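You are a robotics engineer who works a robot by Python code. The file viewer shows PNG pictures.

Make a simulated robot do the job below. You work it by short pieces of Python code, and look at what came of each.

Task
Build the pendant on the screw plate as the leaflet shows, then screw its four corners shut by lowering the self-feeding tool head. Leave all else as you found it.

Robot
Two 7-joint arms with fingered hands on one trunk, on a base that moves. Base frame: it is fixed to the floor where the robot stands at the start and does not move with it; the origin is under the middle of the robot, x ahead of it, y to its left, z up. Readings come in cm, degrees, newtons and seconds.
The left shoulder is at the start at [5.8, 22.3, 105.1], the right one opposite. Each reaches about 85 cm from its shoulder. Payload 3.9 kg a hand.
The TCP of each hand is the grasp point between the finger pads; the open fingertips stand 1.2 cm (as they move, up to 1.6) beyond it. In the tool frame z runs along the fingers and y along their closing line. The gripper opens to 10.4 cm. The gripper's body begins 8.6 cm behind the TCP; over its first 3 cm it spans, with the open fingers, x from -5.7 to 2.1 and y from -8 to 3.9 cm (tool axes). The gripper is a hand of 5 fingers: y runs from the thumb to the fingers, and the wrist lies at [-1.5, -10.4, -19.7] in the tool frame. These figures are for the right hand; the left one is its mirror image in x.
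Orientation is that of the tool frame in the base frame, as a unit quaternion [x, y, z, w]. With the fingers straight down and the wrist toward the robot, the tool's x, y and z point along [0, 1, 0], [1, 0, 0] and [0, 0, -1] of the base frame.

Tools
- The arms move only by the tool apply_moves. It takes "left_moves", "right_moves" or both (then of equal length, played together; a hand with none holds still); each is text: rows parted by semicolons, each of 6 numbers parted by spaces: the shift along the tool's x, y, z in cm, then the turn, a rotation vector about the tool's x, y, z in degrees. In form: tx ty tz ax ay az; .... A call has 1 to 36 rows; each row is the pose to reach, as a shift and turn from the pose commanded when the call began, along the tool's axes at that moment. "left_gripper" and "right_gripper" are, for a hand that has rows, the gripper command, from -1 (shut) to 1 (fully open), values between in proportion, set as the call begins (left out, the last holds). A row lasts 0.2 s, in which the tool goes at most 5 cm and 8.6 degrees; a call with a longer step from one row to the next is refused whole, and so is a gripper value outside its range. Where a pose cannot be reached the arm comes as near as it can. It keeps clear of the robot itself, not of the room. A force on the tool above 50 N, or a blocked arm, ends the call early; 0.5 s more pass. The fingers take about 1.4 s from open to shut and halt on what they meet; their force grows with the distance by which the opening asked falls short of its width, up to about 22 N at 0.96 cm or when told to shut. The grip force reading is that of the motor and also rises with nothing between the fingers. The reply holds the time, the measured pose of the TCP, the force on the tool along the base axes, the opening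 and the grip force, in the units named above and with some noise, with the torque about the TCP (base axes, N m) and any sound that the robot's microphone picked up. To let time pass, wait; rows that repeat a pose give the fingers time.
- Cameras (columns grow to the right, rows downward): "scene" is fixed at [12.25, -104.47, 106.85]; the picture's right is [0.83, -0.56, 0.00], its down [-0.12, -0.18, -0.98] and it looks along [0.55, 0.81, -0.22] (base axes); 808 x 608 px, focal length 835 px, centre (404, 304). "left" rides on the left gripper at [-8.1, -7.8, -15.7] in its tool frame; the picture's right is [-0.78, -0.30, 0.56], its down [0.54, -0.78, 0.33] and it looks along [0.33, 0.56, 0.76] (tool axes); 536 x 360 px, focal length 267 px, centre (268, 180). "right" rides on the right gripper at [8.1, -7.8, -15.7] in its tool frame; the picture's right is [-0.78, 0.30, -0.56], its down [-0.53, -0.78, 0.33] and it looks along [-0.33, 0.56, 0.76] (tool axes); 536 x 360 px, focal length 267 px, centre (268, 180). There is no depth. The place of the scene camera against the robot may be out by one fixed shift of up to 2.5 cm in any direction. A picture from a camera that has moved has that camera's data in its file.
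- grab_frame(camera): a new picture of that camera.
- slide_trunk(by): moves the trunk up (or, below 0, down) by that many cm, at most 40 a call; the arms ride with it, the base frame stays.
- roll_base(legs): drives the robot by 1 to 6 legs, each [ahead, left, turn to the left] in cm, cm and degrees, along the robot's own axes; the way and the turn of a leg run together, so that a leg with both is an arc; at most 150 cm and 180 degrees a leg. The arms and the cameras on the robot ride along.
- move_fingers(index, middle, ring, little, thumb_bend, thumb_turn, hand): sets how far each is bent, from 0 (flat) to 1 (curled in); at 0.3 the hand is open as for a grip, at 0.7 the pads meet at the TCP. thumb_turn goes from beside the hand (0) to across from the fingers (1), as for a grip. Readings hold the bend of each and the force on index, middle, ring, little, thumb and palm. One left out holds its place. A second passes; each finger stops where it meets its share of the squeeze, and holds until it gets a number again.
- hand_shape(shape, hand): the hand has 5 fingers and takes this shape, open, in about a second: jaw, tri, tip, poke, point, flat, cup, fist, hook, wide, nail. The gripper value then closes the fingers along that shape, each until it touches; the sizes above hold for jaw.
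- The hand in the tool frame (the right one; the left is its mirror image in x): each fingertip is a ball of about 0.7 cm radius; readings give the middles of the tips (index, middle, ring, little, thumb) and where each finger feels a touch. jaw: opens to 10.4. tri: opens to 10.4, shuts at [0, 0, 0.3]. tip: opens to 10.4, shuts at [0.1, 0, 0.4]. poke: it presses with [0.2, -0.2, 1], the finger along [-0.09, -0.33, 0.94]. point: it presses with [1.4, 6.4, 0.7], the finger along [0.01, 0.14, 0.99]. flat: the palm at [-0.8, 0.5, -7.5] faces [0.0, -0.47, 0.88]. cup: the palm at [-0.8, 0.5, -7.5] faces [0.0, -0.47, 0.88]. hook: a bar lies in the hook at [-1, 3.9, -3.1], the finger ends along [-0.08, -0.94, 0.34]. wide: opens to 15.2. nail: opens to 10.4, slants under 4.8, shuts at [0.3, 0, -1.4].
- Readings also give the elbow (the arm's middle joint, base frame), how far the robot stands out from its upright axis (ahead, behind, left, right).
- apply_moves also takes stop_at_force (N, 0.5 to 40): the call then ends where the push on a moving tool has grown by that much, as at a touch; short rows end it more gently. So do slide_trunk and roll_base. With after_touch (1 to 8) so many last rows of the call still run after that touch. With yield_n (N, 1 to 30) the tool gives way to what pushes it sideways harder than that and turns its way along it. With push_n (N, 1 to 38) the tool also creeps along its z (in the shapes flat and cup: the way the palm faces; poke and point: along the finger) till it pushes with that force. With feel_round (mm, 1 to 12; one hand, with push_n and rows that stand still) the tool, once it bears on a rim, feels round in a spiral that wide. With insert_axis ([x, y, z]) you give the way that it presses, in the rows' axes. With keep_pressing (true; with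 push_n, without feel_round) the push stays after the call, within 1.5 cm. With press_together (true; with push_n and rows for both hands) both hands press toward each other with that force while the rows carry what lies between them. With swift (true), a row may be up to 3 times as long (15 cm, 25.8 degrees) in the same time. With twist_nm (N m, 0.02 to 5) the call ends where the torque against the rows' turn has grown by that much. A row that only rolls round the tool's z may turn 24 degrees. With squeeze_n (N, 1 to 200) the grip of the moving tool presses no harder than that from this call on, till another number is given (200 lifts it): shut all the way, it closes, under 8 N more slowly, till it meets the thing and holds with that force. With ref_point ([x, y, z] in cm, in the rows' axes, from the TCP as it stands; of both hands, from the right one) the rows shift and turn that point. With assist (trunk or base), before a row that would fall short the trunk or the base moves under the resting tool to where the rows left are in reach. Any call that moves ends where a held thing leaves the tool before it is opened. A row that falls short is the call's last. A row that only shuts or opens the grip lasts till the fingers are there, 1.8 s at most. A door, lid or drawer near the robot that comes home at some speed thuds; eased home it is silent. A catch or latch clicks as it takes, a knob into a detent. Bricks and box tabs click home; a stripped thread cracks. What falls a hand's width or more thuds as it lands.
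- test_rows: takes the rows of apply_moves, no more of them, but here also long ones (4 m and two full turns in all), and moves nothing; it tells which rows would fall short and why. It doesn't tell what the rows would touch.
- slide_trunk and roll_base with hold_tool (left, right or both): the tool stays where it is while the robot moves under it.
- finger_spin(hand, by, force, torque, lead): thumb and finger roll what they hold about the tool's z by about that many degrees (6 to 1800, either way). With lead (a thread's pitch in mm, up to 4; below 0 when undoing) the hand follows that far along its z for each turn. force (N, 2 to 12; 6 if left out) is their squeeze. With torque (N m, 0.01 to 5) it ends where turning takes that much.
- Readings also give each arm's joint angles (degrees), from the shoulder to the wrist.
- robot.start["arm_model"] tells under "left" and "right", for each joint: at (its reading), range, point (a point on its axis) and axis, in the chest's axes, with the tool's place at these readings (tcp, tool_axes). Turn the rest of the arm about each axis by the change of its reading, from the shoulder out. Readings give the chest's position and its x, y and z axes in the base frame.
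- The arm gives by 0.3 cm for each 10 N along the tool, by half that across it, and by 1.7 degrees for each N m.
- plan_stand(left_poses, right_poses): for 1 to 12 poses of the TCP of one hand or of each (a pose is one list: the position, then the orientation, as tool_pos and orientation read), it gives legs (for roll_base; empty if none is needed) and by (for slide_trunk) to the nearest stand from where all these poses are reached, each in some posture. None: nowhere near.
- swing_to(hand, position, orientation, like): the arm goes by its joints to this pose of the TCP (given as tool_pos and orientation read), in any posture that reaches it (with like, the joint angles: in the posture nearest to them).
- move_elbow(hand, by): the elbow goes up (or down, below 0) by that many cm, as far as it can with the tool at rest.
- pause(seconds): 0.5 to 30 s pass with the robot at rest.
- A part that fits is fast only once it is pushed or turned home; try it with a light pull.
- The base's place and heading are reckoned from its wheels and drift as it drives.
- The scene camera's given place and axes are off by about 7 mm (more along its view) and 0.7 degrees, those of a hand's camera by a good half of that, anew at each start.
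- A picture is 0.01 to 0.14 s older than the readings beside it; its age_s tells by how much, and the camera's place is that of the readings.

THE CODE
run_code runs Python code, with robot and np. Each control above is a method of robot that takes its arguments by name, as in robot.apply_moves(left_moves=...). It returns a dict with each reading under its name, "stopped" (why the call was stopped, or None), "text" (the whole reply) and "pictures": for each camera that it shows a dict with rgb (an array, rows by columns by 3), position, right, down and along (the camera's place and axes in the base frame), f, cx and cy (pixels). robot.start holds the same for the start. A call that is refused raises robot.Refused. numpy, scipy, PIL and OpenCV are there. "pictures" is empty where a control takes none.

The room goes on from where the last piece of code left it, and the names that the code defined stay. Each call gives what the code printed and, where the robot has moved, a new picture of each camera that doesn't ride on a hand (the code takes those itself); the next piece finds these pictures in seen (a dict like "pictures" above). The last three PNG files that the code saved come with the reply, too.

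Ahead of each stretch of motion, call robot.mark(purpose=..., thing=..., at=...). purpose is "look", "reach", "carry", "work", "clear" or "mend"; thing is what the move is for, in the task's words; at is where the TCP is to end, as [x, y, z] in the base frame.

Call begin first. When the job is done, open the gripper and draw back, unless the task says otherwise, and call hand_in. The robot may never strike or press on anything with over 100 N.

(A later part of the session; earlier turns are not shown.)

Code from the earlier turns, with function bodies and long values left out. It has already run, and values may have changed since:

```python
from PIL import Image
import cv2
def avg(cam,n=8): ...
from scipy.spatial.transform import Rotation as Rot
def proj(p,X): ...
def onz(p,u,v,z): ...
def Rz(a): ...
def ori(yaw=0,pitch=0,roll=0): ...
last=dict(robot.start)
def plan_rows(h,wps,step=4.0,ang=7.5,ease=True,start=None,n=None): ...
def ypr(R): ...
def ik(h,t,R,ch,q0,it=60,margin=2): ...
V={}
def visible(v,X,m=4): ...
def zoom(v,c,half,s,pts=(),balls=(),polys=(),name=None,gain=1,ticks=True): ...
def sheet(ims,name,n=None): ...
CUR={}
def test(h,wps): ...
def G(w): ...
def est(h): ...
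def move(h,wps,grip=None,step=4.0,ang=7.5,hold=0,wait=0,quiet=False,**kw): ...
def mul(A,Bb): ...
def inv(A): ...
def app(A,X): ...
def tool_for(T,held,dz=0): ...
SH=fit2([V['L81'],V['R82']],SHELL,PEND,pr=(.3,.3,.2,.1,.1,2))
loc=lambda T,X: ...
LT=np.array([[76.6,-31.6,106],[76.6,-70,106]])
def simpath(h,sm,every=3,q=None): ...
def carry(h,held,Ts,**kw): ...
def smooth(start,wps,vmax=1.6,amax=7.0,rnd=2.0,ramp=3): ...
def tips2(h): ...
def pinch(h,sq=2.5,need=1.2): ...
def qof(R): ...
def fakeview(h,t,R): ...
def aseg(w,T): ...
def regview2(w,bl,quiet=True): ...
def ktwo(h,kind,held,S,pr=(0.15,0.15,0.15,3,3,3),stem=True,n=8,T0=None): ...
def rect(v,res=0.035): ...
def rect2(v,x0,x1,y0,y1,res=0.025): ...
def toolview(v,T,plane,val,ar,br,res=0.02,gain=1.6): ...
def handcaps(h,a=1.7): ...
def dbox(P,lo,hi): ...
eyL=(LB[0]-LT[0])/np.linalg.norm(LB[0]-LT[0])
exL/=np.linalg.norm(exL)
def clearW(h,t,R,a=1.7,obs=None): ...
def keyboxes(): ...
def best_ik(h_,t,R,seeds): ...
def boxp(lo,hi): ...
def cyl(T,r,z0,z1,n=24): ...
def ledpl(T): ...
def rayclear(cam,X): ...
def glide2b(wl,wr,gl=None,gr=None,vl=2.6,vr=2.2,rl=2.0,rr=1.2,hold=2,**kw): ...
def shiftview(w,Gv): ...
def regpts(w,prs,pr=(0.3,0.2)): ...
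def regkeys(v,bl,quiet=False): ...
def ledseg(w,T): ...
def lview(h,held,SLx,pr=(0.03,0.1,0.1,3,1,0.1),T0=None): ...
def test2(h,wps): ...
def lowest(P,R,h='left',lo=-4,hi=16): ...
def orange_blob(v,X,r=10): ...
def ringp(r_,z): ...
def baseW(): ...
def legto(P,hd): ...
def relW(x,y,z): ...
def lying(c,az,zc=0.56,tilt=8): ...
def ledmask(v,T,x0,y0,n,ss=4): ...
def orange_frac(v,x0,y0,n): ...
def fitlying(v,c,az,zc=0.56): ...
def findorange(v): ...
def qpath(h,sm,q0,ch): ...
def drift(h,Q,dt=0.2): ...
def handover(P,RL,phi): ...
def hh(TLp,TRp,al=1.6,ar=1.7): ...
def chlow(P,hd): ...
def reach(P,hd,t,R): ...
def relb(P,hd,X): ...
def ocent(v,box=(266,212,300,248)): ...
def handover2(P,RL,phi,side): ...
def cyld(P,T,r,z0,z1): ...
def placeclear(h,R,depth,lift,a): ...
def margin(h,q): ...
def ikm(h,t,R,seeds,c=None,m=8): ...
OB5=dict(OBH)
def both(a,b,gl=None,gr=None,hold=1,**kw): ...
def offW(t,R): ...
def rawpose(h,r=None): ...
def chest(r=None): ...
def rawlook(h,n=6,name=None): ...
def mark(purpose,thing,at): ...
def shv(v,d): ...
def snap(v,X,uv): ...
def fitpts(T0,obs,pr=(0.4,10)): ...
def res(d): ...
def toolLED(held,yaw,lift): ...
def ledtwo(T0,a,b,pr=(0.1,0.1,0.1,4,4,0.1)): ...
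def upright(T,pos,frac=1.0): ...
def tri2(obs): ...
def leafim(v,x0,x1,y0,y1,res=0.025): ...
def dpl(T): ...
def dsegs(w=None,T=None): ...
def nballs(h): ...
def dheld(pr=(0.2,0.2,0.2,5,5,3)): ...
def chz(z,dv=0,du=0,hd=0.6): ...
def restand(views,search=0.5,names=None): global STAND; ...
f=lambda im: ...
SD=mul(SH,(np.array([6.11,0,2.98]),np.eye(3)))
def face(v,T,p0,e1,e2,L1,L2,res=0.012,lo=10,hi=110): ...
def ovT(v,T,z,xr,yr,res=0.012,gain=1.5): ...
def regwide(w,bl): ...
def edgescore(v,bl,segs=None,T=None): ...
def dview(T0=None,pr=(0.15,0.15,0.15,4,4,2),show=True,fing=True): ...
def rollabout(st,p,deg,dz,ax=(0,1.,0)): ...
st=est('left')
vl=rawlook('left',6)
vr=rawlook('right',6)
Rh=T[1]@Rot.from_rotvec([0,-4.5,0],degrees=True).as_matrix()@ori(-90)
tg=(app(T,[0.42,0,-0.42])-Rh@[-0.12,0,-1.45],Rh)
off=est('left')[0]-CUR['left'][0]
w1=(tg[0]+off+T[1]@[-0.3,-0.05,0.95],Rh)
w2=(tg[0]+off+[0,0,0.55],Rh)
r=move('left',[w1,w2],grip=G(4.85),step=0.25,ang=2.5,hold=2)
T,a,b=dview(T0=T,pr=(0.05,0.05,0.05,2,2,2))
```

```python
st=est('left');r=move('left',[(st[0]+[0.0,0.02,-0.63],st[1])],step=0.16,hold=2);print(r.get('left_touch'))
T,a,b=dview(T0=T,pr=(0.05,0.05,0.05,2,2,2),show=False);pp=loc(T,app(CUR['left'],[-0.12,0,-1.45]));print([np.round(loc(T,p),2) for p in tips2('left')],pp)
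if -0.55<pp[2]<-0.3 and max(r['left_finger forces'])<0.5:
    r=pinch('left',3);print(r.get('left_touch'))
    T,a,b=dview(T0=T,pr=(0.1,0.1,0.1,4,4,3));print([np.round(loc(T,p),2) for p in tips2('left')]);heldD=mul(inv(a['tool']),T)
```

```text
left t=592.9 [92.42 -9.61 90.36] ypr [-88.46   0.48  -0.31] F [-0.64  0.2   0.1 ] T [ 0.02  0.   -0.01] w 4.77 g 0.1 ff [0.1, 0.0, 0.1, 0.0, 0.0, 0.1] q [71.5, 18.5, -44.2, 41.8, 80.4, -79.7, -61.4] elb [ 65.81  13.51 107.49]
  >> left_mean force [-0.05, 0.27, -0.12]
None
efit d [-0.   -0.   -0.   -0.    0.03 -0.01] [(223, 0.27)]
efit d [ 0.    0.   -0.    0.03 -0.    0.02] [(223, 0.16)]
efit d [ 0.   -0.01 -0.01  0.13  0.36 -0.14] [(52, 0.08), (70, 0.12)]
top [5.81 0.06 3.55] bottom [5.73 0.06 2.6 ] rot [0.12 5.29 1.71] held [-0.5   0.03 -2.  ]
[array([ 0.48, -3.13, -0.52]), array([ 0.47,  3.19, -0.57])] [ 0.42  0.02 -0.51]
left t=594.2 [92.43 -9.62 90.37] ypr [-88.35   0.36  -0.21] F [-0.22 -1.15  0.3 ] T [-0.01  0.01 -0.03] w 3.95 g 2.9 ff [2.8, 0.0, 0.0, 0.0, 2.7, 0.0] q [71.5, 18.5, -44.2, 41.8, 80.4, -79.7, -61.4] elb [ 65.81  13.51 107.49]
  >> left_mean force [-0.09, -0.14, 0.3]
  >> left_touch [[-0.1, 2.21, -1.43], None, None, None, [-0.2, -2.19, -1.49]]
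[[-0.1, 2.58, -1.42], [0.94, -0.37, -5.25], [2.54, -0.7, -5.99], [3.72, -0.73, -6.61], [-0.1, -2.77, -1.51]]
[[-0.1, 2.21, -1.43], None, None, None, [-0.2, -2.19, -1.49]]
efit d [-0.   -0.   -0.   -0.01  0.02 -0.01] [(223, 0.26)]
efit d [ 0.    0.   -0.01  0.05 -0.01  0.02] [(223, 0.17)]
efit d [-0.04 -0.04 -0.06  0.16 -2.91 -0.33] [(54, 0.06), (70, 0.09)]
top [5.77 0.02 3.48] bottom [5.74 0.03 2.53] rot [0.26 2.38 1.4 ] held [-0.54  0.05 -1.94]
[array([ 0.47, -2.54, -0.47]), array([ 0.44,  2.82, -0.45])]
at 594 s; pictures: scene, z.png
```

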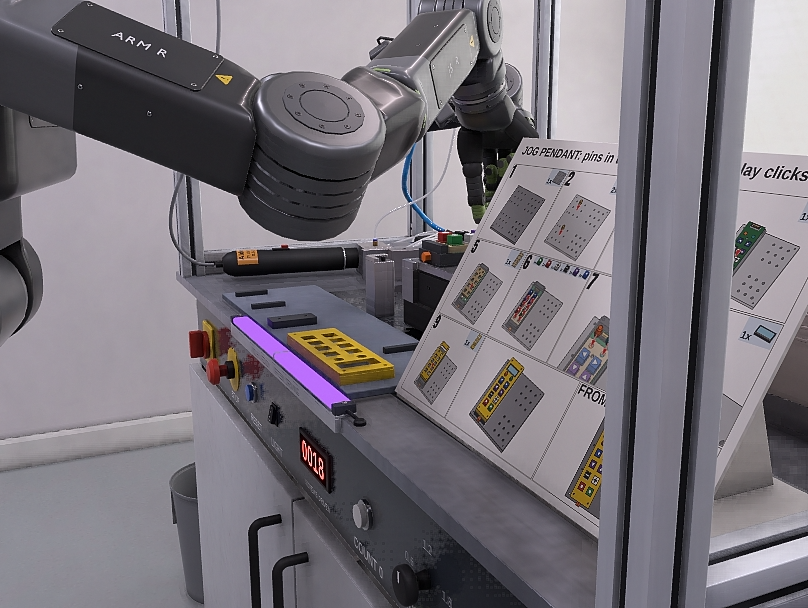

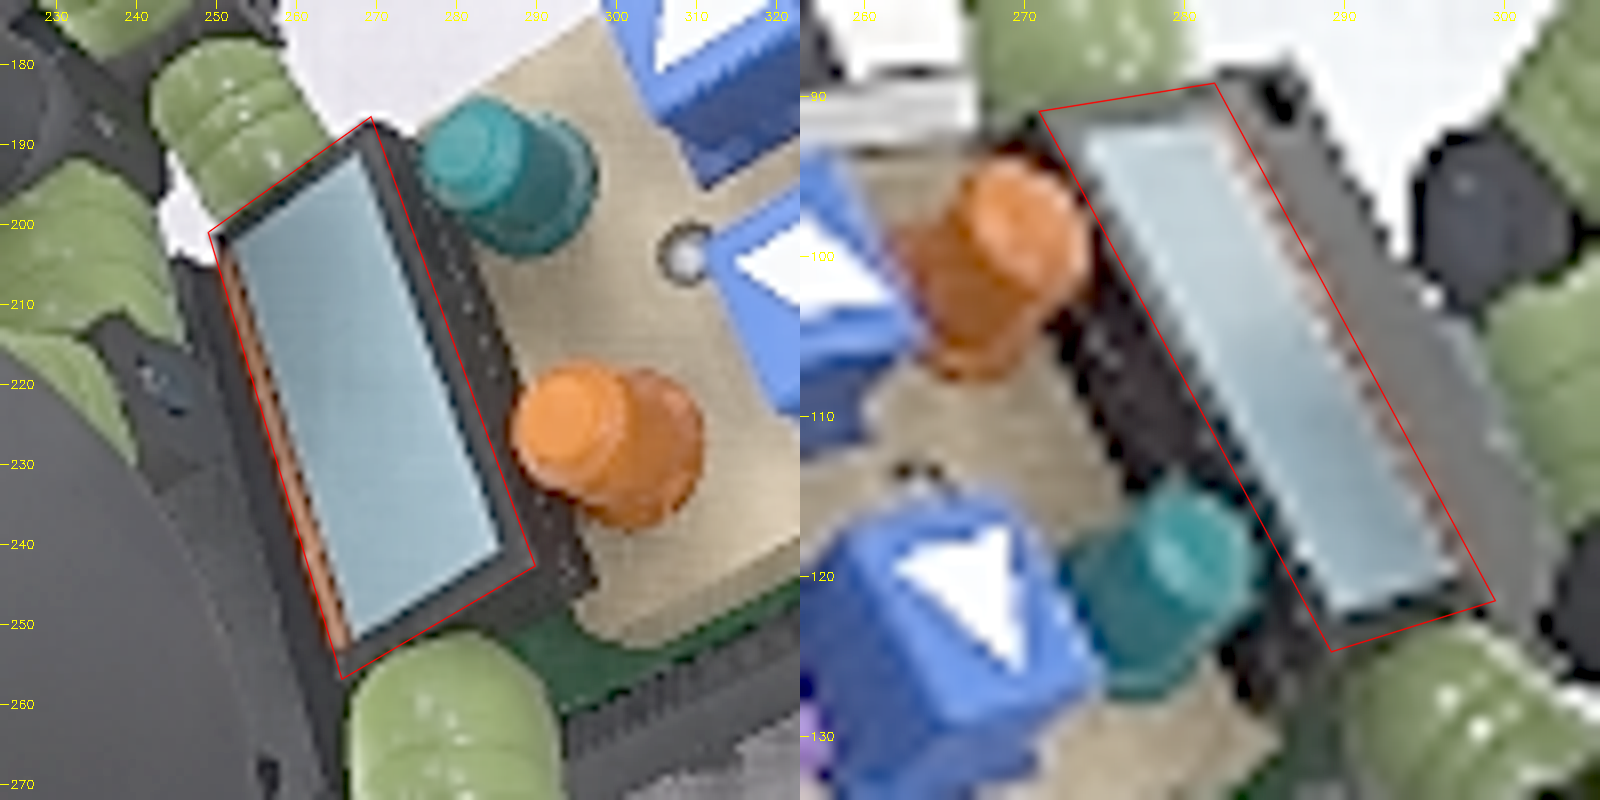

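```python
mark('work','display',tool_for(SD,heldD)[0])
r=carry('left',heldD,[(T[0]+[0,0,0.25],T[1]),(app(SH,[6.10,0.0,3.68]),SH[1])],step=0.15,ang=1.5,hold=2);print(r.get('left_touch'))
T,a,b=dview(pr=(0.05,0.05,0.05,3,3,2));heldD=mul(inv(a['tool']),T)
```

```text
left t=595.7 [92.98 -9.66 90.68] ypr [-90.1    0.82   2.6 ] F [ 0.31 -0.05  0.4 ] T [-0.07 -0.   -0.01] w 3.95 g 2.7 ff [2.7, 0.1, 0.1, 0.1, 2.7, 0.0] q [71.1, 18.9, -44.1, 43.4, 80.0, -78.7, -63.4] elb [ 65.66  13.74 106.98]
  >> left_mean force [0.05, -0.12, 0.17]
  >> left_touch [[-0.08, 2.17, -1.42], None, None, None, [-0.1, -2.2, -1.49]]
[[-0.08, 2.17, -1.42], None, None, None, [-0.1, -2.2, -1.49]]
efit d [-0.   -0.   -0.   -0.01  0.03 -0.01] [(223, 0.25)]
efit d [ 0.01  0.   -0.01  0.05 -0.01  0.02] [(223, 0.17)]
efit d [-0.02 -0.01 -0.05  0.32 -2.14 -0.06] [(54, 0.06), (65, 0.1)]
top [ 6.1  -0.01  3.62] bottom [ 6.14 -0.    2.67] rot [ 0.37 -2.64 -0.29] held [-0.56  0.05 -1.89]
at 596 s; pictures: scene, z.png
```

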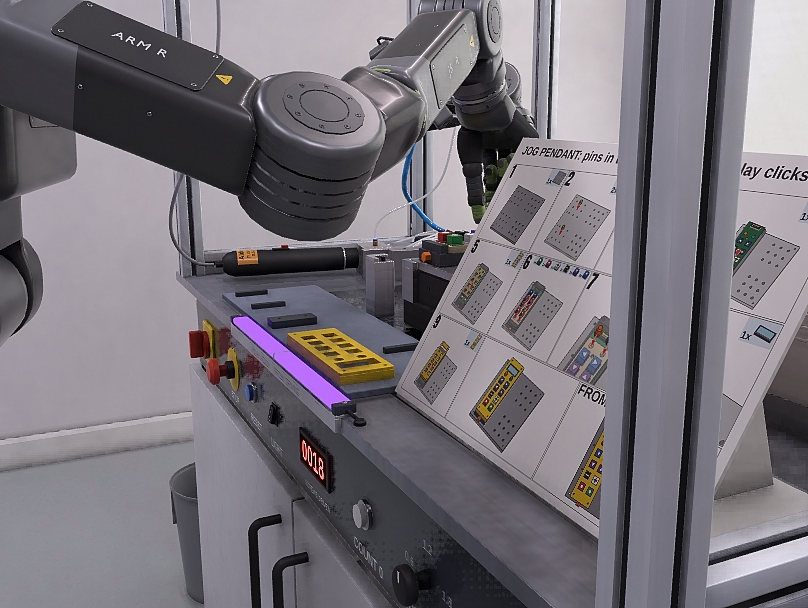

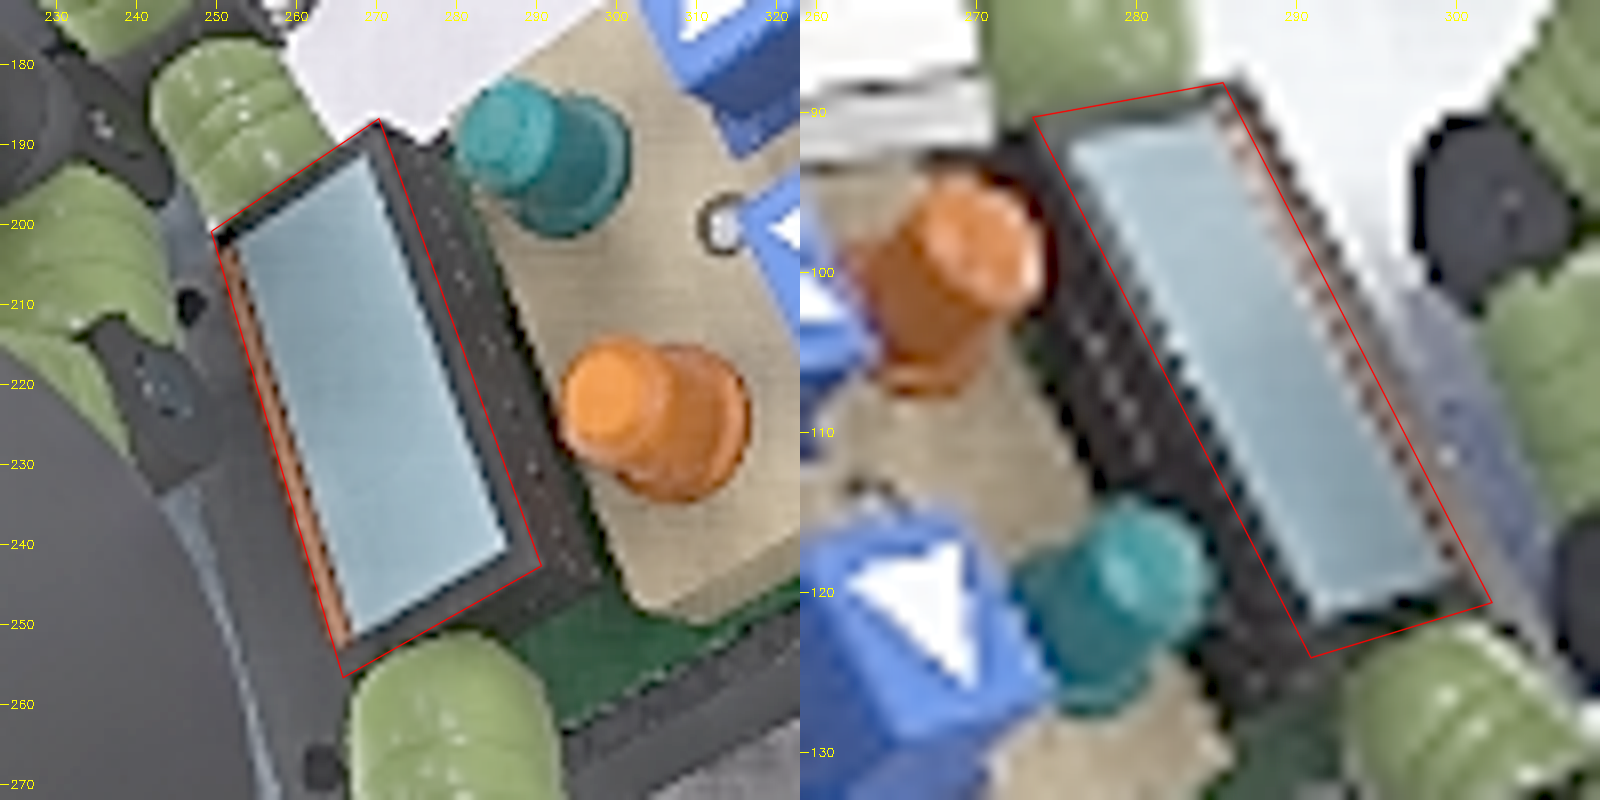

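```python
r=carry('left',heldD,[(app(SH,[6.10,0.0,3.52]),SH[1]),(app(SH,[6.10,0.0,3.0]),SH[1])],step=0.08,ang=1.3,hold=1,stop_at_force=4,grip=-1,squeeze_n=5);print(r.get('left_touch'))
T,a,b=dview(pr=(0.1,0.1,0.1,5,5,2))
```

```text
left t=598.1 [92.77 -9.79 90.34] ypr [-89.95   1.27  -0.01] F [-0.03  0.81  4.6 ] T [-0.01 -0.01  0.01] w 3.93 g 4.5 ff [5.1, 0.0, 0.0, 0.0, 5.7, 0.0] q [72.2, 17.2, -43.5, 38.0, 81.1, -80.0, -65.4] elb [ 65.65  12.54 107.77]
  >> left_touch [[-0.14, 2.17, -1.42], None, None, None, [-0.25, -2.17, -1.5]]
[[-0.14, 2.17, -1.42], None, None, None, [-0.25, -2.17, -1.5]]
efit d [-0.   -0.   -0.   -0.01  0.03 -0.01] [(223, 0.24)]
efit d [ 0.    0.   -0.    0.04 -0.    0.02] [(223, 0.14)]
efit d [-0.04 -0.03  0.15  0.05 -1.26  0.14] [(54, 0.08), (70, 0.09)]
top [6.03 0.01 3.39] bottom [6.05 0.   2.44] rot [-0.36 -1.16  0.01] held [-0.6   0.09 -2.04]
at 598 s; pictures: scene, z.png
```

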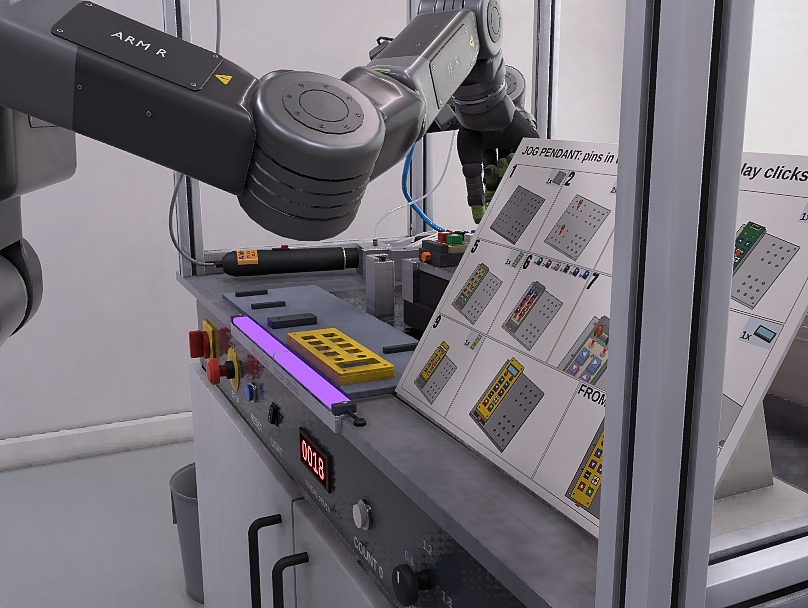

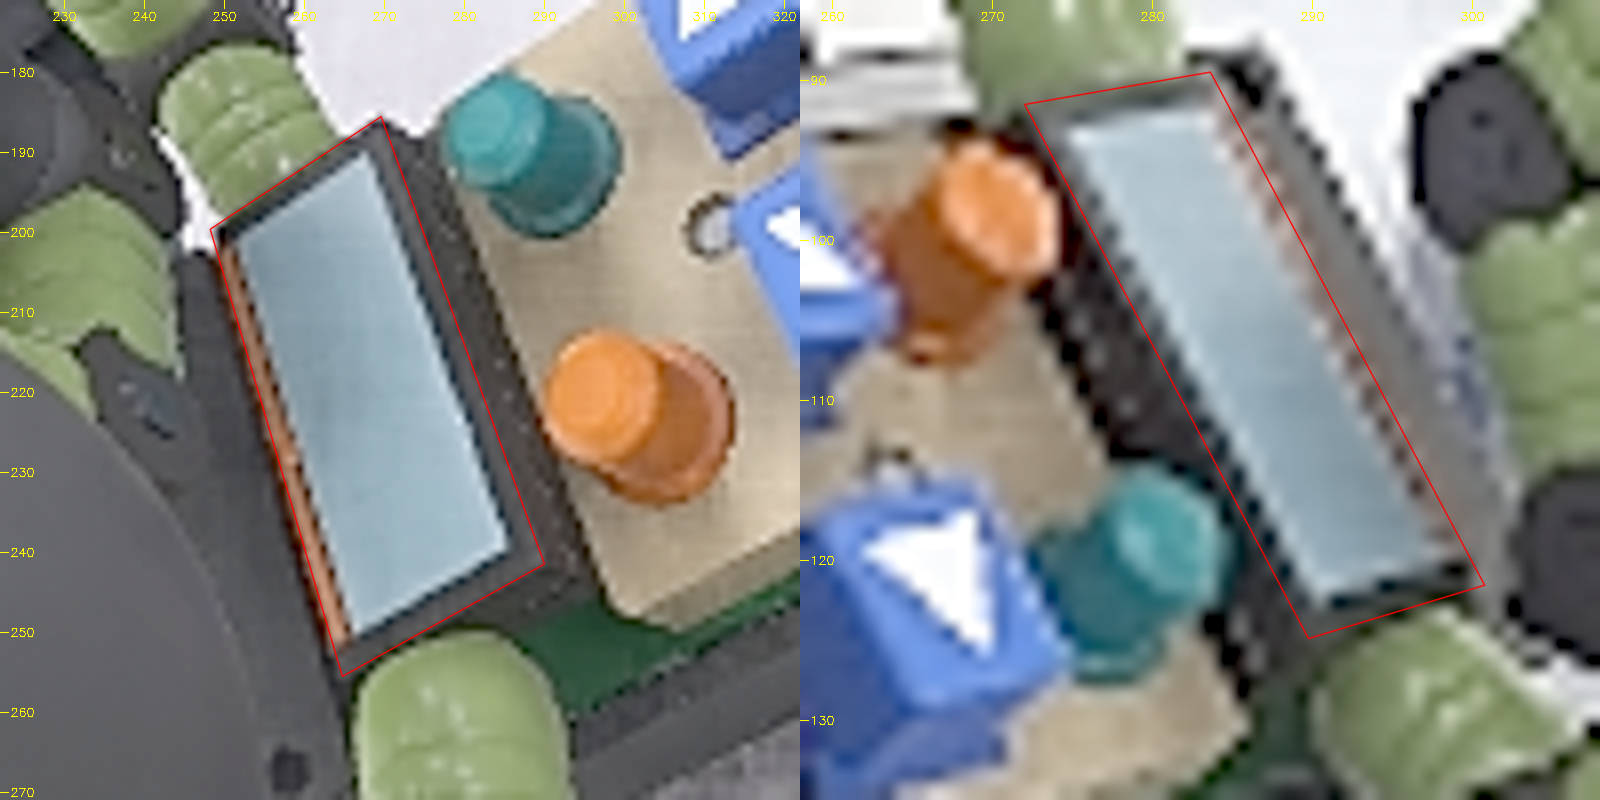

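```python
ps=avg('scene',40);im=ps['rgb'].astype(np.float32)
def prof(im,p0,p1,n=5,w=4):
    p0,p1=np.array(p0,float),np.array(p1,float);e=(p1-p0)/np.linalg.norm(p1-p0);nn=np.array([-e[1],e[0]]);ks=np.arange(-9,9.1,0.5)
    P=(p0+(p1-p0)*np.linspace(0,1,25)[:,None])[:,None]+ks[None,:,None]*nn-0.5
    c=cv2.remap(im,P[...,0].astype(np.float32),P[...,1].astype(np.float32),cv2.INTER_LINEAR).mean(0)
    for k,x in zip(ks,c): print('%5.1f'%k,np.round(x),'R-B %.0f'%(x[0]-x[2]),'R-G %.0f'%(x[0]-x[1]))
prof(im,(761.3,330.7),(769.5,335.2))
print('plate gray',im[400:404,520:524].mean((0,1)),'paper',im[350:354,780:784].mean((0,1)))
```

```text
-9.0 [152. 152. 166.] R-B -14 R-G -0
 -8.5 [152. 152. 166.] R-B -14 R-G -0
 -8.0 [152. 152. 166.] R-B -14 R-G -0
 -7.5 [152. 152. 166.] R-B -14 R-G -0
 -7.0 [153. 153. 167.] R-B -14 R-G -0
 -6.5 [156. 156. 170.] R-B -14 R-G -0
 -6.0 [163. 163. 176.] R-B -14 R-G -1
 -5.5 [159. 160. 172.] R-B -13 R-G -1
 -5.0 [117. 119. 130.] R-B -13 R-G -2
 -4.5 [52. 56. 67.] R-B -15 R-G -4
 -4.0 [34. 41. 52.] R-B -18 R-G -7
 -3.5 [74. 85. 97.] R-B -23 R-G -11
 -3.0 [112. 128. 141.] R-B -29 R-G -16
 -2.5 [117. 137. 152.] R-B -34 R-G -19
 -2.0 [111. 133. 149.] R-B -38 R-G -22
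 -1.5 [106. 130. 146.] R-B -40 R-G -24
 -1.0 [105. 130. 146.] R-B -41 R-G -25
 -0.5 [105. 130. 146.] R-B -42 R-G -25
  0.0 [105. 130. 146.] R-B -42 R-G -25
  0.5 [105. 130. 146.] R-B -42 R-G -25
  1.0 [106. 130. 146.] R-B -41 R-G -24
  1.5 [109. 131. 147.] R-B -39 R-G -23
  2.0 [116. 135. 150.] R-B -34 R-G -20
  2.5 [116. 131. 143.] R-B -27 R-G -15
  3.0 [ 95. 104. 113.] R-B -19 R-G -9
  3.5 [72. 75. 82.] R-B -10 R-G -3
  4.0 [65. 63. 68.] R-B -3 R-G 1
  4.5 [56. 53. 56.] R-B 0 R-G 3
  5.0 [39. 36. 39.] R-B 1 R-G 4
  5.5 [27. 24. 28.] R-B -1 R-G 3
  6.0 [23. 21. 26.] R-B -2 R-G 3
  6.5 [36. 34. 40.] R-B -4 R-G 2
  7.0 [86. 84. 92.] R-B -7 R-G 1
  7.5 [144. 143. 153.] R-B -9 R-G 1
  8.0 [165. 165. 177.] R-B -11 R-G 0
  8.5 [161. 160. 173.] R-B -13 R-G 0
  9.0 [155. 155. 168.] R-B -14 R-G -0
plate gray [92.31 87.38 93.44] paper [169.88 161.62 167.81]
at 598 s; pictures: none, as the robot has not moved
```

```python
def chroma(v,c,half,s,k=5):
    x0,y0=int(c[0]-half),int(c[1]-half);im=v['rgb'][y0:y0+2*half,x0:x0+2*half].astype(np.float32);im=cv2.resize(im,None,fx=s,fy=s,interpolation=cv2.INTER_CUBIC)
    g=im.mean(2,keepdims=True);return np.clip(g*0.5+64+k*(im-g),0,255).astype(np.uint8)
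P8=LT[0]+32.5*exL+15.3*eyL
ims=[chroma(V['R2'],proj(V['R2'],P8),16,16),chroma(V['R1'],proj(V['R1'],P8),16,16),chroma(ps,(764,333),16,16)]
ims2=[zoom(V['R2'],proj(V['R2'],P8),16,16),zoom(V['R1'],proj(V['R1'],P8),16,16),chroma(ps,(513,368),16,16)]
Image.fromarray(np.vstack([np.hstack(ims),np.hstack(ims2)])).save('z.png')
```

```text
at 598 s; pictures: z.png
```

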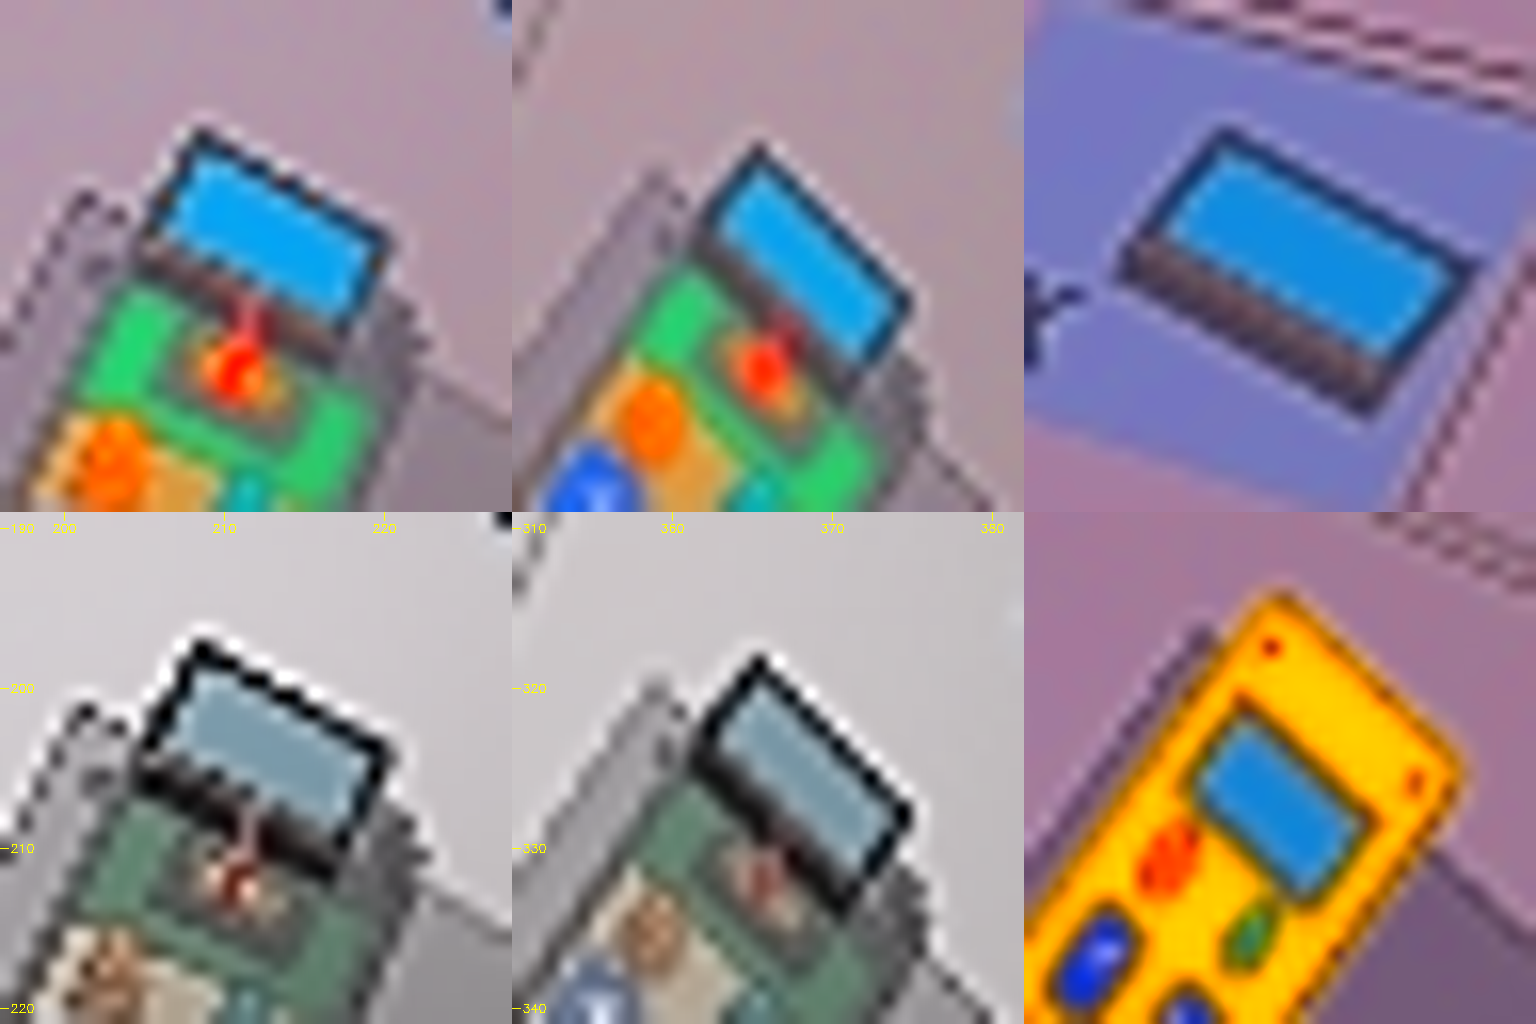

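```python
def prof2(im,p0,p1,rng=7):
    p0,p1=np.array(p0,float),np.array(p1,float);e=(p1-p0)/np.linalg.norm(p1-p0);nn=np.array([-e[1],e[0]]);ks=np.arange(-rng,rng+.1,0.5)
    P=(p0+(p1-p0)*np.linspace(0,1,15)[:,None])[:,None]+ks[None,:,None]*nn-0.5
    c=cv2.remap(im.astype(np.float32),P[...,0].astype(np.float32),P[...,1].astype(np.float32),cv2.INTER_LINEAR).mean(0)
    print('Y  ',np.round(c.mean(1)).astype(int).tolist());print('R-B',np.round(c[:,0]-c[:,2]).astype(int).tolist());print('R-G',np.round(c[:,0]-c[:,1]).astype(int).tolist())
prof2(V['R2']['rgb'],(208.8,201.2),(210.8,202.2));prof2(V['R2']['rgb'],(215.5,204.7),(217.3,205.6))
print('icon R2');c_=proj(V['R2'],LT[0]+36*exL+11.7*eyL);print(c_);zoom(V['R2'],c_,12,24,name='z.png');Image.fromarray(chroma(V['R2'],c_,12,24)).save('z2.png')
```

```text
Y   [206, 206, 206, 207, 214, 225, 211, 126, 51, 86, 151, 165, 158, 154, 152, 152, 151, 152, 156, 163, 148, 108, 83, 64, 39, 27, 30, 58, 98]
R-B [2, 2, 2, 2, 1, 1, -2, -5, -10, -19, -29, -36, -41, -44, -46, -46, -46, -44, -40, -33, -23, -13, -4, 0, 2, 1, -1, -4, -6]
R-G [5, 6, 5, 5, 5, 4, 2, 0, -4, -11, -18, -24, -27, -30, -31, -31, -30, -29, -26, -22, -15, -8, -1, 2, 3, 2, -2, -6, -12]
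Y   [203, 203, 203, 203, 207, 217, 216, 162, 79, 58, 103, 147, 158, 155, 151, 149, 149, 150, 153, 152, 132, 102, 78, 60, 41, 27, 29, 51, 82]
R-B [2, 2, 2, 2, 2, 1, -1, -4, -10, -17, -25, -32, -38, -43, -45, -46, -45, -43, -39, -31, -21, -10, -1, 4, 6, 6, 7, 9, 14]
R-G [5, 5, 5, 5, 5, 5, 3, 0, -4, -10, -15, -21, -25, -28, -30, -31, -31, -29, -26, -21, -13, -6, 0, 4, 6, 6, 7, 7, 9]
icon R2
[234.3  187.52]
at 598 s; pictures: z.png, z2.png
```

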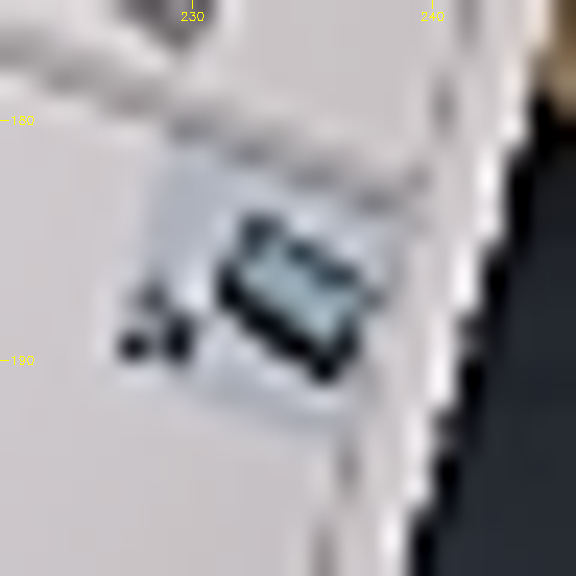

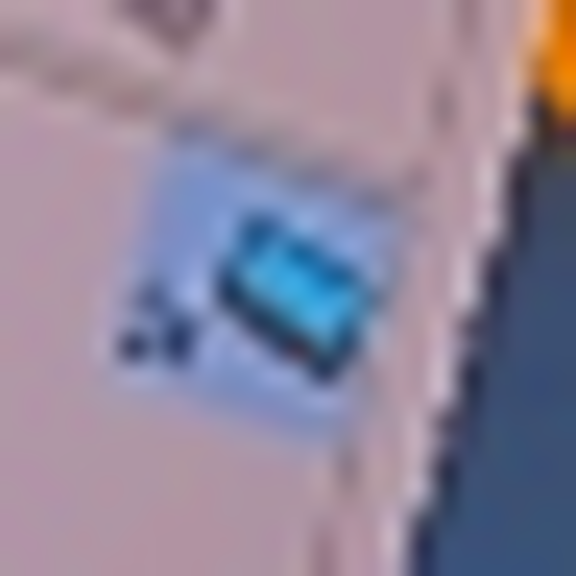

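```python
heldD=mul(inv(a['tool']),T)
PHo=np.array([61.6,-2.03,82.17+0.95]);YW=66
TH1=tool_for((PHo,Rz(YW+90)),heldD,0.9);print(TH1[0],ypr(TH1[1]))
st=est('left')
wl=[(st[0]+[0,0,3.6],st[1]),((86,-6,95),ori(-72)),((76,-1,94),ori(-25)),((65,-1.5,89),ori(40)),((TH1[0][0],TH1[0][1],85),TH1[1]),TH1]
sm=smooth(st,[(np.array(p,float),R) for p,R in wl],1.7,5.6,1.5,3);print(len(sm));q=simpath('left',sm,every=4)
print([hh(a_,CUR['right'],3.2,1.4)[0] for a_ in sm][::3]);test('left',sm[:36])
for y in (40,10,-20,-50,-80,-114):
    q,e,Pj=ik('left',TH1[0]+[0,0,2],ori(y),chest(),q);print(y,np.round(q),round(e,2),np.round(Pj[3]))
```

```text
[61.07 -1.85 81.97] [66.26  1.07 -1.29]
36
0 [92.9 -9.7 90.9] [ 73.  17. -44.  37.  81. -80. -65.] 0.01 elb [ 66.  13. 108.] 
4 [90.  -8.2 94.4] [ 68.  26. -43.  61.  79. -81. -45.] 0.0 elb [ 65.  18. 106.] 
8 [84.6 -5.3 94.9] [ 59.  38. -42.  90.  71. -77. -14.] 0.0 elb [ 62.  25. 104.] 
12 [80.  -3.  94.4] [ 51.  45. -41. 110.  56. -79.  18.] 0.0 elb [ 59.  29. 103.] 
16 [75.5 -1.  93.8] [ 46.  47. -42. 125.  41. -91.  47.] 0.0 elb [ 58.  31. 101.] 
20 [71.8 -1.2 92.1] [  44.   40.  -47.  131.   27. -110.   70.] 0.0 elb [58. 27. 99.] 
24 [68.1 -1.4 90.4] [  76.   41.  -88.  132.   44. -113.  121.] 0.01 elb [ 64.  26. 110.] 
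28 [64.5 -1.5 88.5] [  89.   30. -106.  129.   63. -113.  158.] 0.0 elb [ 67.  20. 115.] 
32 [61.3 -1.8 85.1] [  82.   29. -103.  121.   70. -113.  170.] 3.17 elb [ 67.  19. 111.] 
35 [61.1 -1.9 82. ] [  75.   29. -103.  119.   64. -113.  170.] 3.12 elb [ 66.  19. 108.] 
[9.13, 8.3, 6.95, 7.62, 9.57, 8.89, 7.21, 6.08, 5.71, 5.99, 7.62, 10.46]
TEST left hand would fall short: row 32, 33, 34, 35, 36 (row 32: joint 6, 7 at its end (1 is at the shoulder); short by 1.0 cm and 5.0 degrees; the last pose is in reach with the trunk moved by -5.0 cm; with assist the robot looks for a place from which the rows are in reach)
40 [  83.   27. -111.  131.   56. -112.  163.] 0.01 [ 67.  18. 111.]
10 [  89.   32. -122.  139.   37.  -99.  141.] 0.0 [ 67.  21. 115.]
-20 [ 100.   39. -137.  142.   22.  -75.  119.] 0.56 [ 65.  25. 119.]
-50 [ 108.   50. -145.  140.   14.  -46.   91.] 0.0 [ 62.  31. 121.]
-80 [ 111.   54. -145.  132.   43.  -20.   37.] 0.01 [ 61.  33. 122.]
-114 [ 104.   53. -133.  120.  116.  -30.  -59.] 0.0 [ 62.  32. 120.]
at 598 s; pictures: scene
```

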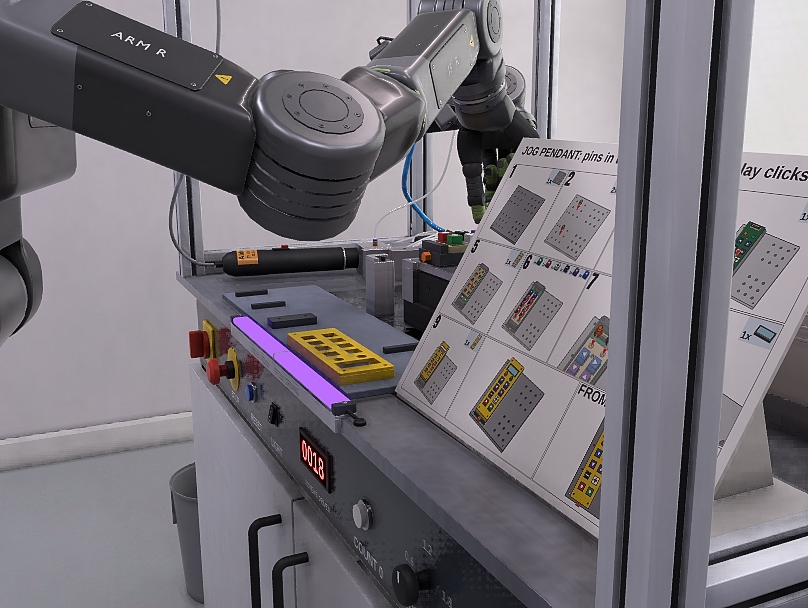

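```python
cn=chest();q0=np.array(last['left_joint angles'])
def sweep(P,y0,y1,qs,m=5):
    out={};
    for sg,ye in ((1,y1),(-1,y0)):
        q=qs.copy()
        for y in np.arange(-30,ye+sg*0.1,sg*10):
            q,e,Pj=ik('left',P,ori(y),cn,q,margin=m)
            if e>0.1: break
            out[int(y)]=(q.copy(),Pj[3])
    return out
for nm,P in (('holder',(61.6,-2,81.6)),('mat70,5',(70,5,80.6)),('mat70,-7',(70,-7,80.6)),('post2',(75.4,1,88)),('plate84',(84,-15,88.5)),('plate79',(79,-15,88.5)),('bench80,8',(80,10,80.2)),('mat69,16',(69,16,80.6))):
    P=np.array(P,float);qs,e,_=ik('left',P,ori(-30),cn,np.array([50,45,-41,110,56,-79,18.]),margin=5)
    o=sweep(P,-180,100,qs);ks=sorted(o);print(nm,ks[0] if ks else None,ks[-1] if ks else None,[(np.round(o[k][0]),np.round(o[k][1])) for k in (ks[0],ks[-1])] if ks else '')
```

```text
holder None None 
mat70,5 -180 70 [(array([  56.,   41.,  -65.,   84.,   94., -109., -122.]), array([ 61.,  27., 103.])), (array([  76.,   39., -102.,  112.,   58., -110.,  162.]), array([ 65.,  25., 109.]))]
mat70,-7 -180 50 [(array([  64.,   24.,  -74.,   73.,   97., -104., -116.]), array([ 64.,  17., 103.])), (array([  13.,  -16.,  -21.,  104.,  -52., -110.,   66.]), array([40.,  1., 87.]))]
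post2 -180 80 [(array([  75.,   34.,  -78.,   71.,  106., -110., -123.]), array([ 66.,  22., 109.])), (array([  91.,   31., -105.,   98.,   76., -110.,  164.]), array([ 67.,  20., 116.]))]
plate84 -140 90 [(array([  79.,    2.,  -57.,   18.,   90., -100., -109.]), array([ 66.,   4., 111.])), (array([  86.,   -9., -101.,   30.,   74., -110.,  143.]), array([ 64.,  -2., 113.]))]
plate79 -180 100 [(array([  84.,   -2.,  -93.,   22.,  114., -110., -138.]), array([ 65.,   1., 113.])), (array([  91.,   -5., -111.,   46.,   95., -110.,  164.]), array([ 65.,   0., 116.]))]
bench80,8 -180 100 [(array([  69.,   35.,  -76.,   52.,   95., -110., -146.]), array([ 64.,  23., 106.])), (array([  73.,   38.,  -92.,   81.,   65., -110.,  161.]), array([ 65.,  24., 108.]))]
mat69,16 -180 80 [(array([  50.,   56.,  -59.,   90.,   94., -110., -132.]), array([ 57.,  34., 104.])), (array([  67.,   58.,  -93.,  118.,   53., -110.,  159.]), array([ 59.,  34., 109.]))]
at 598 s; pictures: none, as the robot has not moved
```

```python
PM=np.array([68.2,8.0,82.12]);YW=45
TH1=tool_for((PM,Rz(YW+90)),heldD,1.3);TH1=(TH1[0],ori(YW));print(TH1[0])
st=est('left')
wl=[(st[0]+[0,0,3.6],st[1]),((86,-4,95),ori(-70)),((76,4,93.5),ori(-18)),((69,8,87),ori(35)),((TH1[0][0],TH1[0][1],84),TH1[1]),TH1]
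sm=smooth(st,[(np.array(p,float),R) for p,R in wl],1.7,5.4,1.5,3);print(len(sm));q=simpath('left',sm,every=4)
OB5.pop('disp',None)
print([hh(a_,CUR['right'],3.2,1.4)[0] for a_ in sm][::3]);print([min((x[0],k) for k,x in clearW('left',*a_,3.1,OB5).items() if k not in('mat','pend','stand')) for a_ in sm[8::3]]);test('left',sm[:36])
for y in (45,15,-15,-45,-75,-105,-135):
    P=np.array([68.2,8,82.2]);q,e,Pj=ik('left',P,ori(y),chest(),q);print(y,np.round(q),round(e,2),np.round(Pj[3]),min((x[0],k) for k,x in clearW('left',P-[0,0,0 if y>-135 else 1.7],ori(y),3.4,OB5).items() if k!='mat'))
```

```text
[67.77  8.36 81.37]
33
0 [92.9 -9.7 90.9] [ 73.  17. -44.  37.  81. -80. -65.] 0.01 elb [ 66.  13. 108.] 
4 [90.4 -7.6 94.3] [ 68.  26. -43.  60.  80. -81. -46.] 0.0 elb [ 65.  18. 106.] 
8 [85.5 -3.6 94.9] [ 59.  39. -41.  87.  74. -78. -19.] 0.0 elb [ 62.  26. 104.] 
12 [81.4 -0.3 94.3] [ 50.  48. -39. 107.  61. -76.  11.] 0.0 elb [ 59.  31. 103.] 
16 [77.4  2.9 93.7] [ 43.  54. -37. 122.  48. -83.  39.] 0.0 elb [ 56.  34. 103.] 
20 [74.2  5.  91.8] [ 38.  54. -38. 131.  35. -95.  62.] 0.0 elb [ 55.  34. 102.] 
24 [71.4  6.6 89.2] [  34.   49.  -41.  134.   23. -110.   82.] 0.0 elb [54. 33. 99.] 
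28 [68.7  8.1 86.2] [  60.   55.  -79.  133.   35. -113.  123.] 0.01 elb [ 59.  33. 106.] 
32 [67.8  8.4 81.4] [  59.   52.  -88.  128.   33. -111.  134.] 0.01 elb [ 59.  32. 105.] 
[9.13, 8.58, 8.23, 9.7, 12.17, 12.47, 12.19, 11.65, 11.85, 12.88, 15.76]
[(8.34, 'post2'), (5.35, 'post2'), (3.79, 'post2'), (3.84, 'post2'), (2.5, 'post2'), (3.55, 'post2'), (5.62, 'post2'), (3.21, 'barA'), (2.32, 'barA')]
TEST every row is in reach
45 [  60.   52.  -87.  128.   35. -112.  134.] 0.02 [ 59.  32. 106.] (2.93, 'barA')
15 [ 64.  62. -95. 134.  24. -91. 110.] 0.0 [ 57.  36. 109.] (1.15, 'barA')
-15 [ 67.  74. -99. 135.  21. -62.  83.] 0.0 [ 53.  40. 112.] (-0.21, 'barA')
-45 [  74.   79. -104.  128.   40.  -36.   41.] 0.0 [ 51.  42. 114.] (0.74, 'barA')
-75 [  84.   78. -111.  118.   91.  -30.  -27.] 0.0 [ 52.  41. 115.] (2.53, 'barA')
-105 [  83.   71. -107.  107.  117.  -47.  -72.] 0.0 [ 55.  39. 115.] (1.86, 'post2')
-135 [  83.   62. -105.   98.  122.  -67.  -97.] 0.0 [ 59.  36. 114.] (2.23, 'post2')
at 598 s; pictures: scene
```

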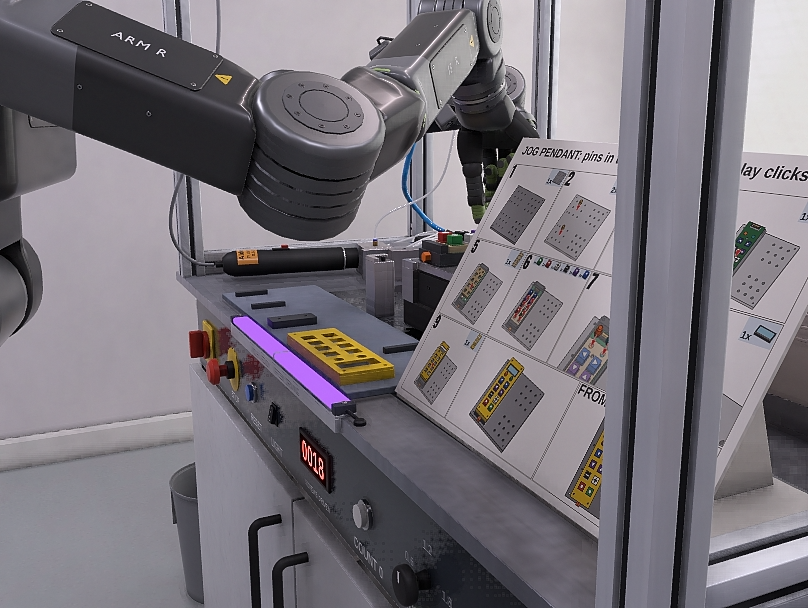

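```python
s0=V['S0'];print(np.round(s0['position'],1))
for nm,uv in (('bench corner',(176.5,274)),('upright L',(180,276)),('upright mid',(193,277)),('upright R',(205,275))): print(nm,np.round(onz(s0,*uv,80.5),1))
UP=np.array([58.5,45.])
cand=[]
for k,v in V.items():
    if 'rgb' in v and v['h']!='scene' and 'position' in v:
        vv=dict(v);vv['nomask']=False
        if visible(vv,np.r_[UP,81],10): cand.append((round(float(np.linalg.norm(v['position']-np.r_[UP,81]))),k))
print(sorted(cand)[:20])
```

```text
[  29.8 -103.2  107.7]
bench corner [55.4 44.6 80.5]
upright L [55.6 42.4 80.5]
upright mid [57.4 40.4 80.5]
upright R [59.7 41.3 80.5]
[(63, 'R236'), (63, 'R240'), (67, 'R216'), (67, 'R217'), (67, 'R218')]
at 598 s; pictures: none, as the robot has not moved
```

```python
def updist(Pj):
    s=np.linspace(0,1,10)[:,None];P=np.r_[Pj[1]*(1-s)+Pj[3]*s,Pj[3]*(1-s)+Pj[5]*s];return float(dbox(P,[55.5,40.5,0],[60,45,200]).min())
for PM,YW in (((69.3,-5.5),45),((69.3,-5.5),35),((68.5,-6),30),((69,-7.5),30),((68.5,3),35),((68.2,8),30)):
    PM=np.r_[PM,82.12];TH1=(tool_for((PM,Rz(YW+90)),heldD,1.3)[0],ori(YW))
    wl=[(st[0]+[0,0,3.6],st[1]),((85,-4,95.5),ori(-66)),((76,(PM[1]-3)/2,94.5),ori(-18)),((PM[0]+0.3,PM[1],89),ori(YW-12)),((TH1[0][0],TH1[0][1],84),TH1[1]),TH1]
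    sm=smooth(st,[(np.array(p,float),R) for p,R in wl],1.7,5.4,1.5,3);n1=len(sm)
    sm2=plan_rows('left',[(TH1[0]+[0,0,1.6],ori(YW))]+[(TH1[0]+[0,0,1.6],ori(YW-k)) for k in (60,120,180)]+[(TH1[0]+[0,0,-0.9],ori(YW-180))],1,10,start=TH1)
    q=q0.copy();em=0;um=99;cl=(9,);hm=99;qq=[]
    for i,(p,Q) in enumerate(sm+sm2):
        q,e,Pj=ik('left',p,Q,cn,q);em=max(em,e);um=min(um,updist(Pj));hm=min(hm,hh((p,Q),CUR['right'],3.2,1.4)[0]) if i%2==0 else hm
        if i>8: cl=min(cl,min((x[0],k) for k,x in clearW('left',p+[0,0,1.0],Q,3.3,OB5).items() if k not in('mat',)))
        if i in(n1-1,n1+len(sm2)-1): qq.append((np.round(q),np.round(Pj[3])))
    print(PM[:2],YW,n1,'err %.2f upright %.1f'%(em,um),cl,hm,qq)
```

```text
[69.3 -5.5] 45 33 err 0.02 upright 10.6 (1.03, 'post2') 2.54 [(array([  75.,   26., -102.,  111.,   49., -111.,  148.]), array([ 66.,  18., 108.])), (array([  87.,   41., -114.,   91.,  128.,  -55.,  -90.]), array([ 65.,  25., 114.]))]
[69.3 -5.5] 35 31 err 0.02 upright 8.9 (0.92, 'pend') 3.2 [(array([  70.,   29.,  -97.,  115.,   40., -111.,  136.]), array([ 65.,  20., 106.])), (array([  87.,   38., -113.,   87.,  128.,  -62.,  -98.]), array([ 66.,  24., 114.]))]
[68.5 -6. ] 30 30 err 0.02 upright 8.9 (0.5, 'pend') 3.57 [(array([  68.,   30.,  -96.,  117.,   36., -111.,  132.]), array([ 65.,  20., 105.])), (array([  87.,   36., -113.,   87.,  128.,  -64., -100.]), array([ 66.,  23., 114.]))]
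[69.  -7.5] 30 30 err 0.02 upright 10.4 (-0.37, 'pend') 2.89 [(array([  68.,   27.,  -95.,  114.,   37., -111.,  131.]), array([ 65.,  19., 105.])), (array([  86.,   34., -111.,   84.,  127.,  -65., -100.]), array([ 66.,  22., 113.]))]
[68.5  3. ] 35 31 err 0.02 upright 1.5 (0.0, 'post2') 7.87 [(array([  60.,   46.,  -89.,  126.,   30., -110.,  128.]), array([ 61.,  29., 104.])), (array([  82.,   52., -107.,   94.,  122.,  -68., -101.]), array([ 62.,  31., 113.]))]
[68.2  8. ] 30 30 err 0.02 upright 3.0 (0.96, 'barA') 7.88 [(array([  25.,   50.,  -51.,  132.,   12., -109.,   99.]), array([51., 34., 97.])), (array([  50.,   56.,  -62.,   94.,  103.,  -91., -102.]), array([ 57.,  34., 104.]))]
at 598 s; pictures: none, as the robot has not moved
```

```python
PM=np.array([68.5,-5.8,82.12]);YW=35;TH1=(tool_for((PM,Rz(YW+90)),heldD,1.1)[0],ori(YW))
st=est('left')
wl=[(st[0]+[0,0,3.6],st[1]),((85,-3.5,95.5),ori(-66)),((75,-3,94.5),ori(-15)),((PM[0]-0.1,PM[1]+0.3,90),ori(YW-10)),((TH1[0][0],TH1[0][1],84),TH1[1]),TH1]
sm=smooth(st,[(np.array(p,float),R) for p,R in wl],1.6,5.2,1.5,3);print(len(sm));test('left',sm[:36])
print([hh(a_,CUR['right'],3.2,1.4)[0] for a_ in sm][::3]);print([min((x[0],k) for k,x in clearW('left',a_[0]+[0,0,1],a_[1],3.1,OB5).items() if k not in('mat',)) for a_ in sm[4::2]])
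```

```text
34
TEST every row is in reach
[9.13, 8.63, 8.06, 8.9, 9.07, 7.65, 5.61, 3.85, 3.41, 4.69, 8.4, 9.2]
[(1.44, 'pend'), (1.89, 'pend'), (2.34, 'pend'), (2.37, 'pend'), (2.26, 'pend'), (2.26, 'pend'), (2.39, 'pend'), (2.65, 'pend'), (2.25, 'pend'), (2.38, 'pend'), (2.99, 'stand'), (3.89, 'post2'), (3.41, 'post2'), (2.9, 'post2'), (2.69, 'cover')]
at 598 s; pictures: scene
```

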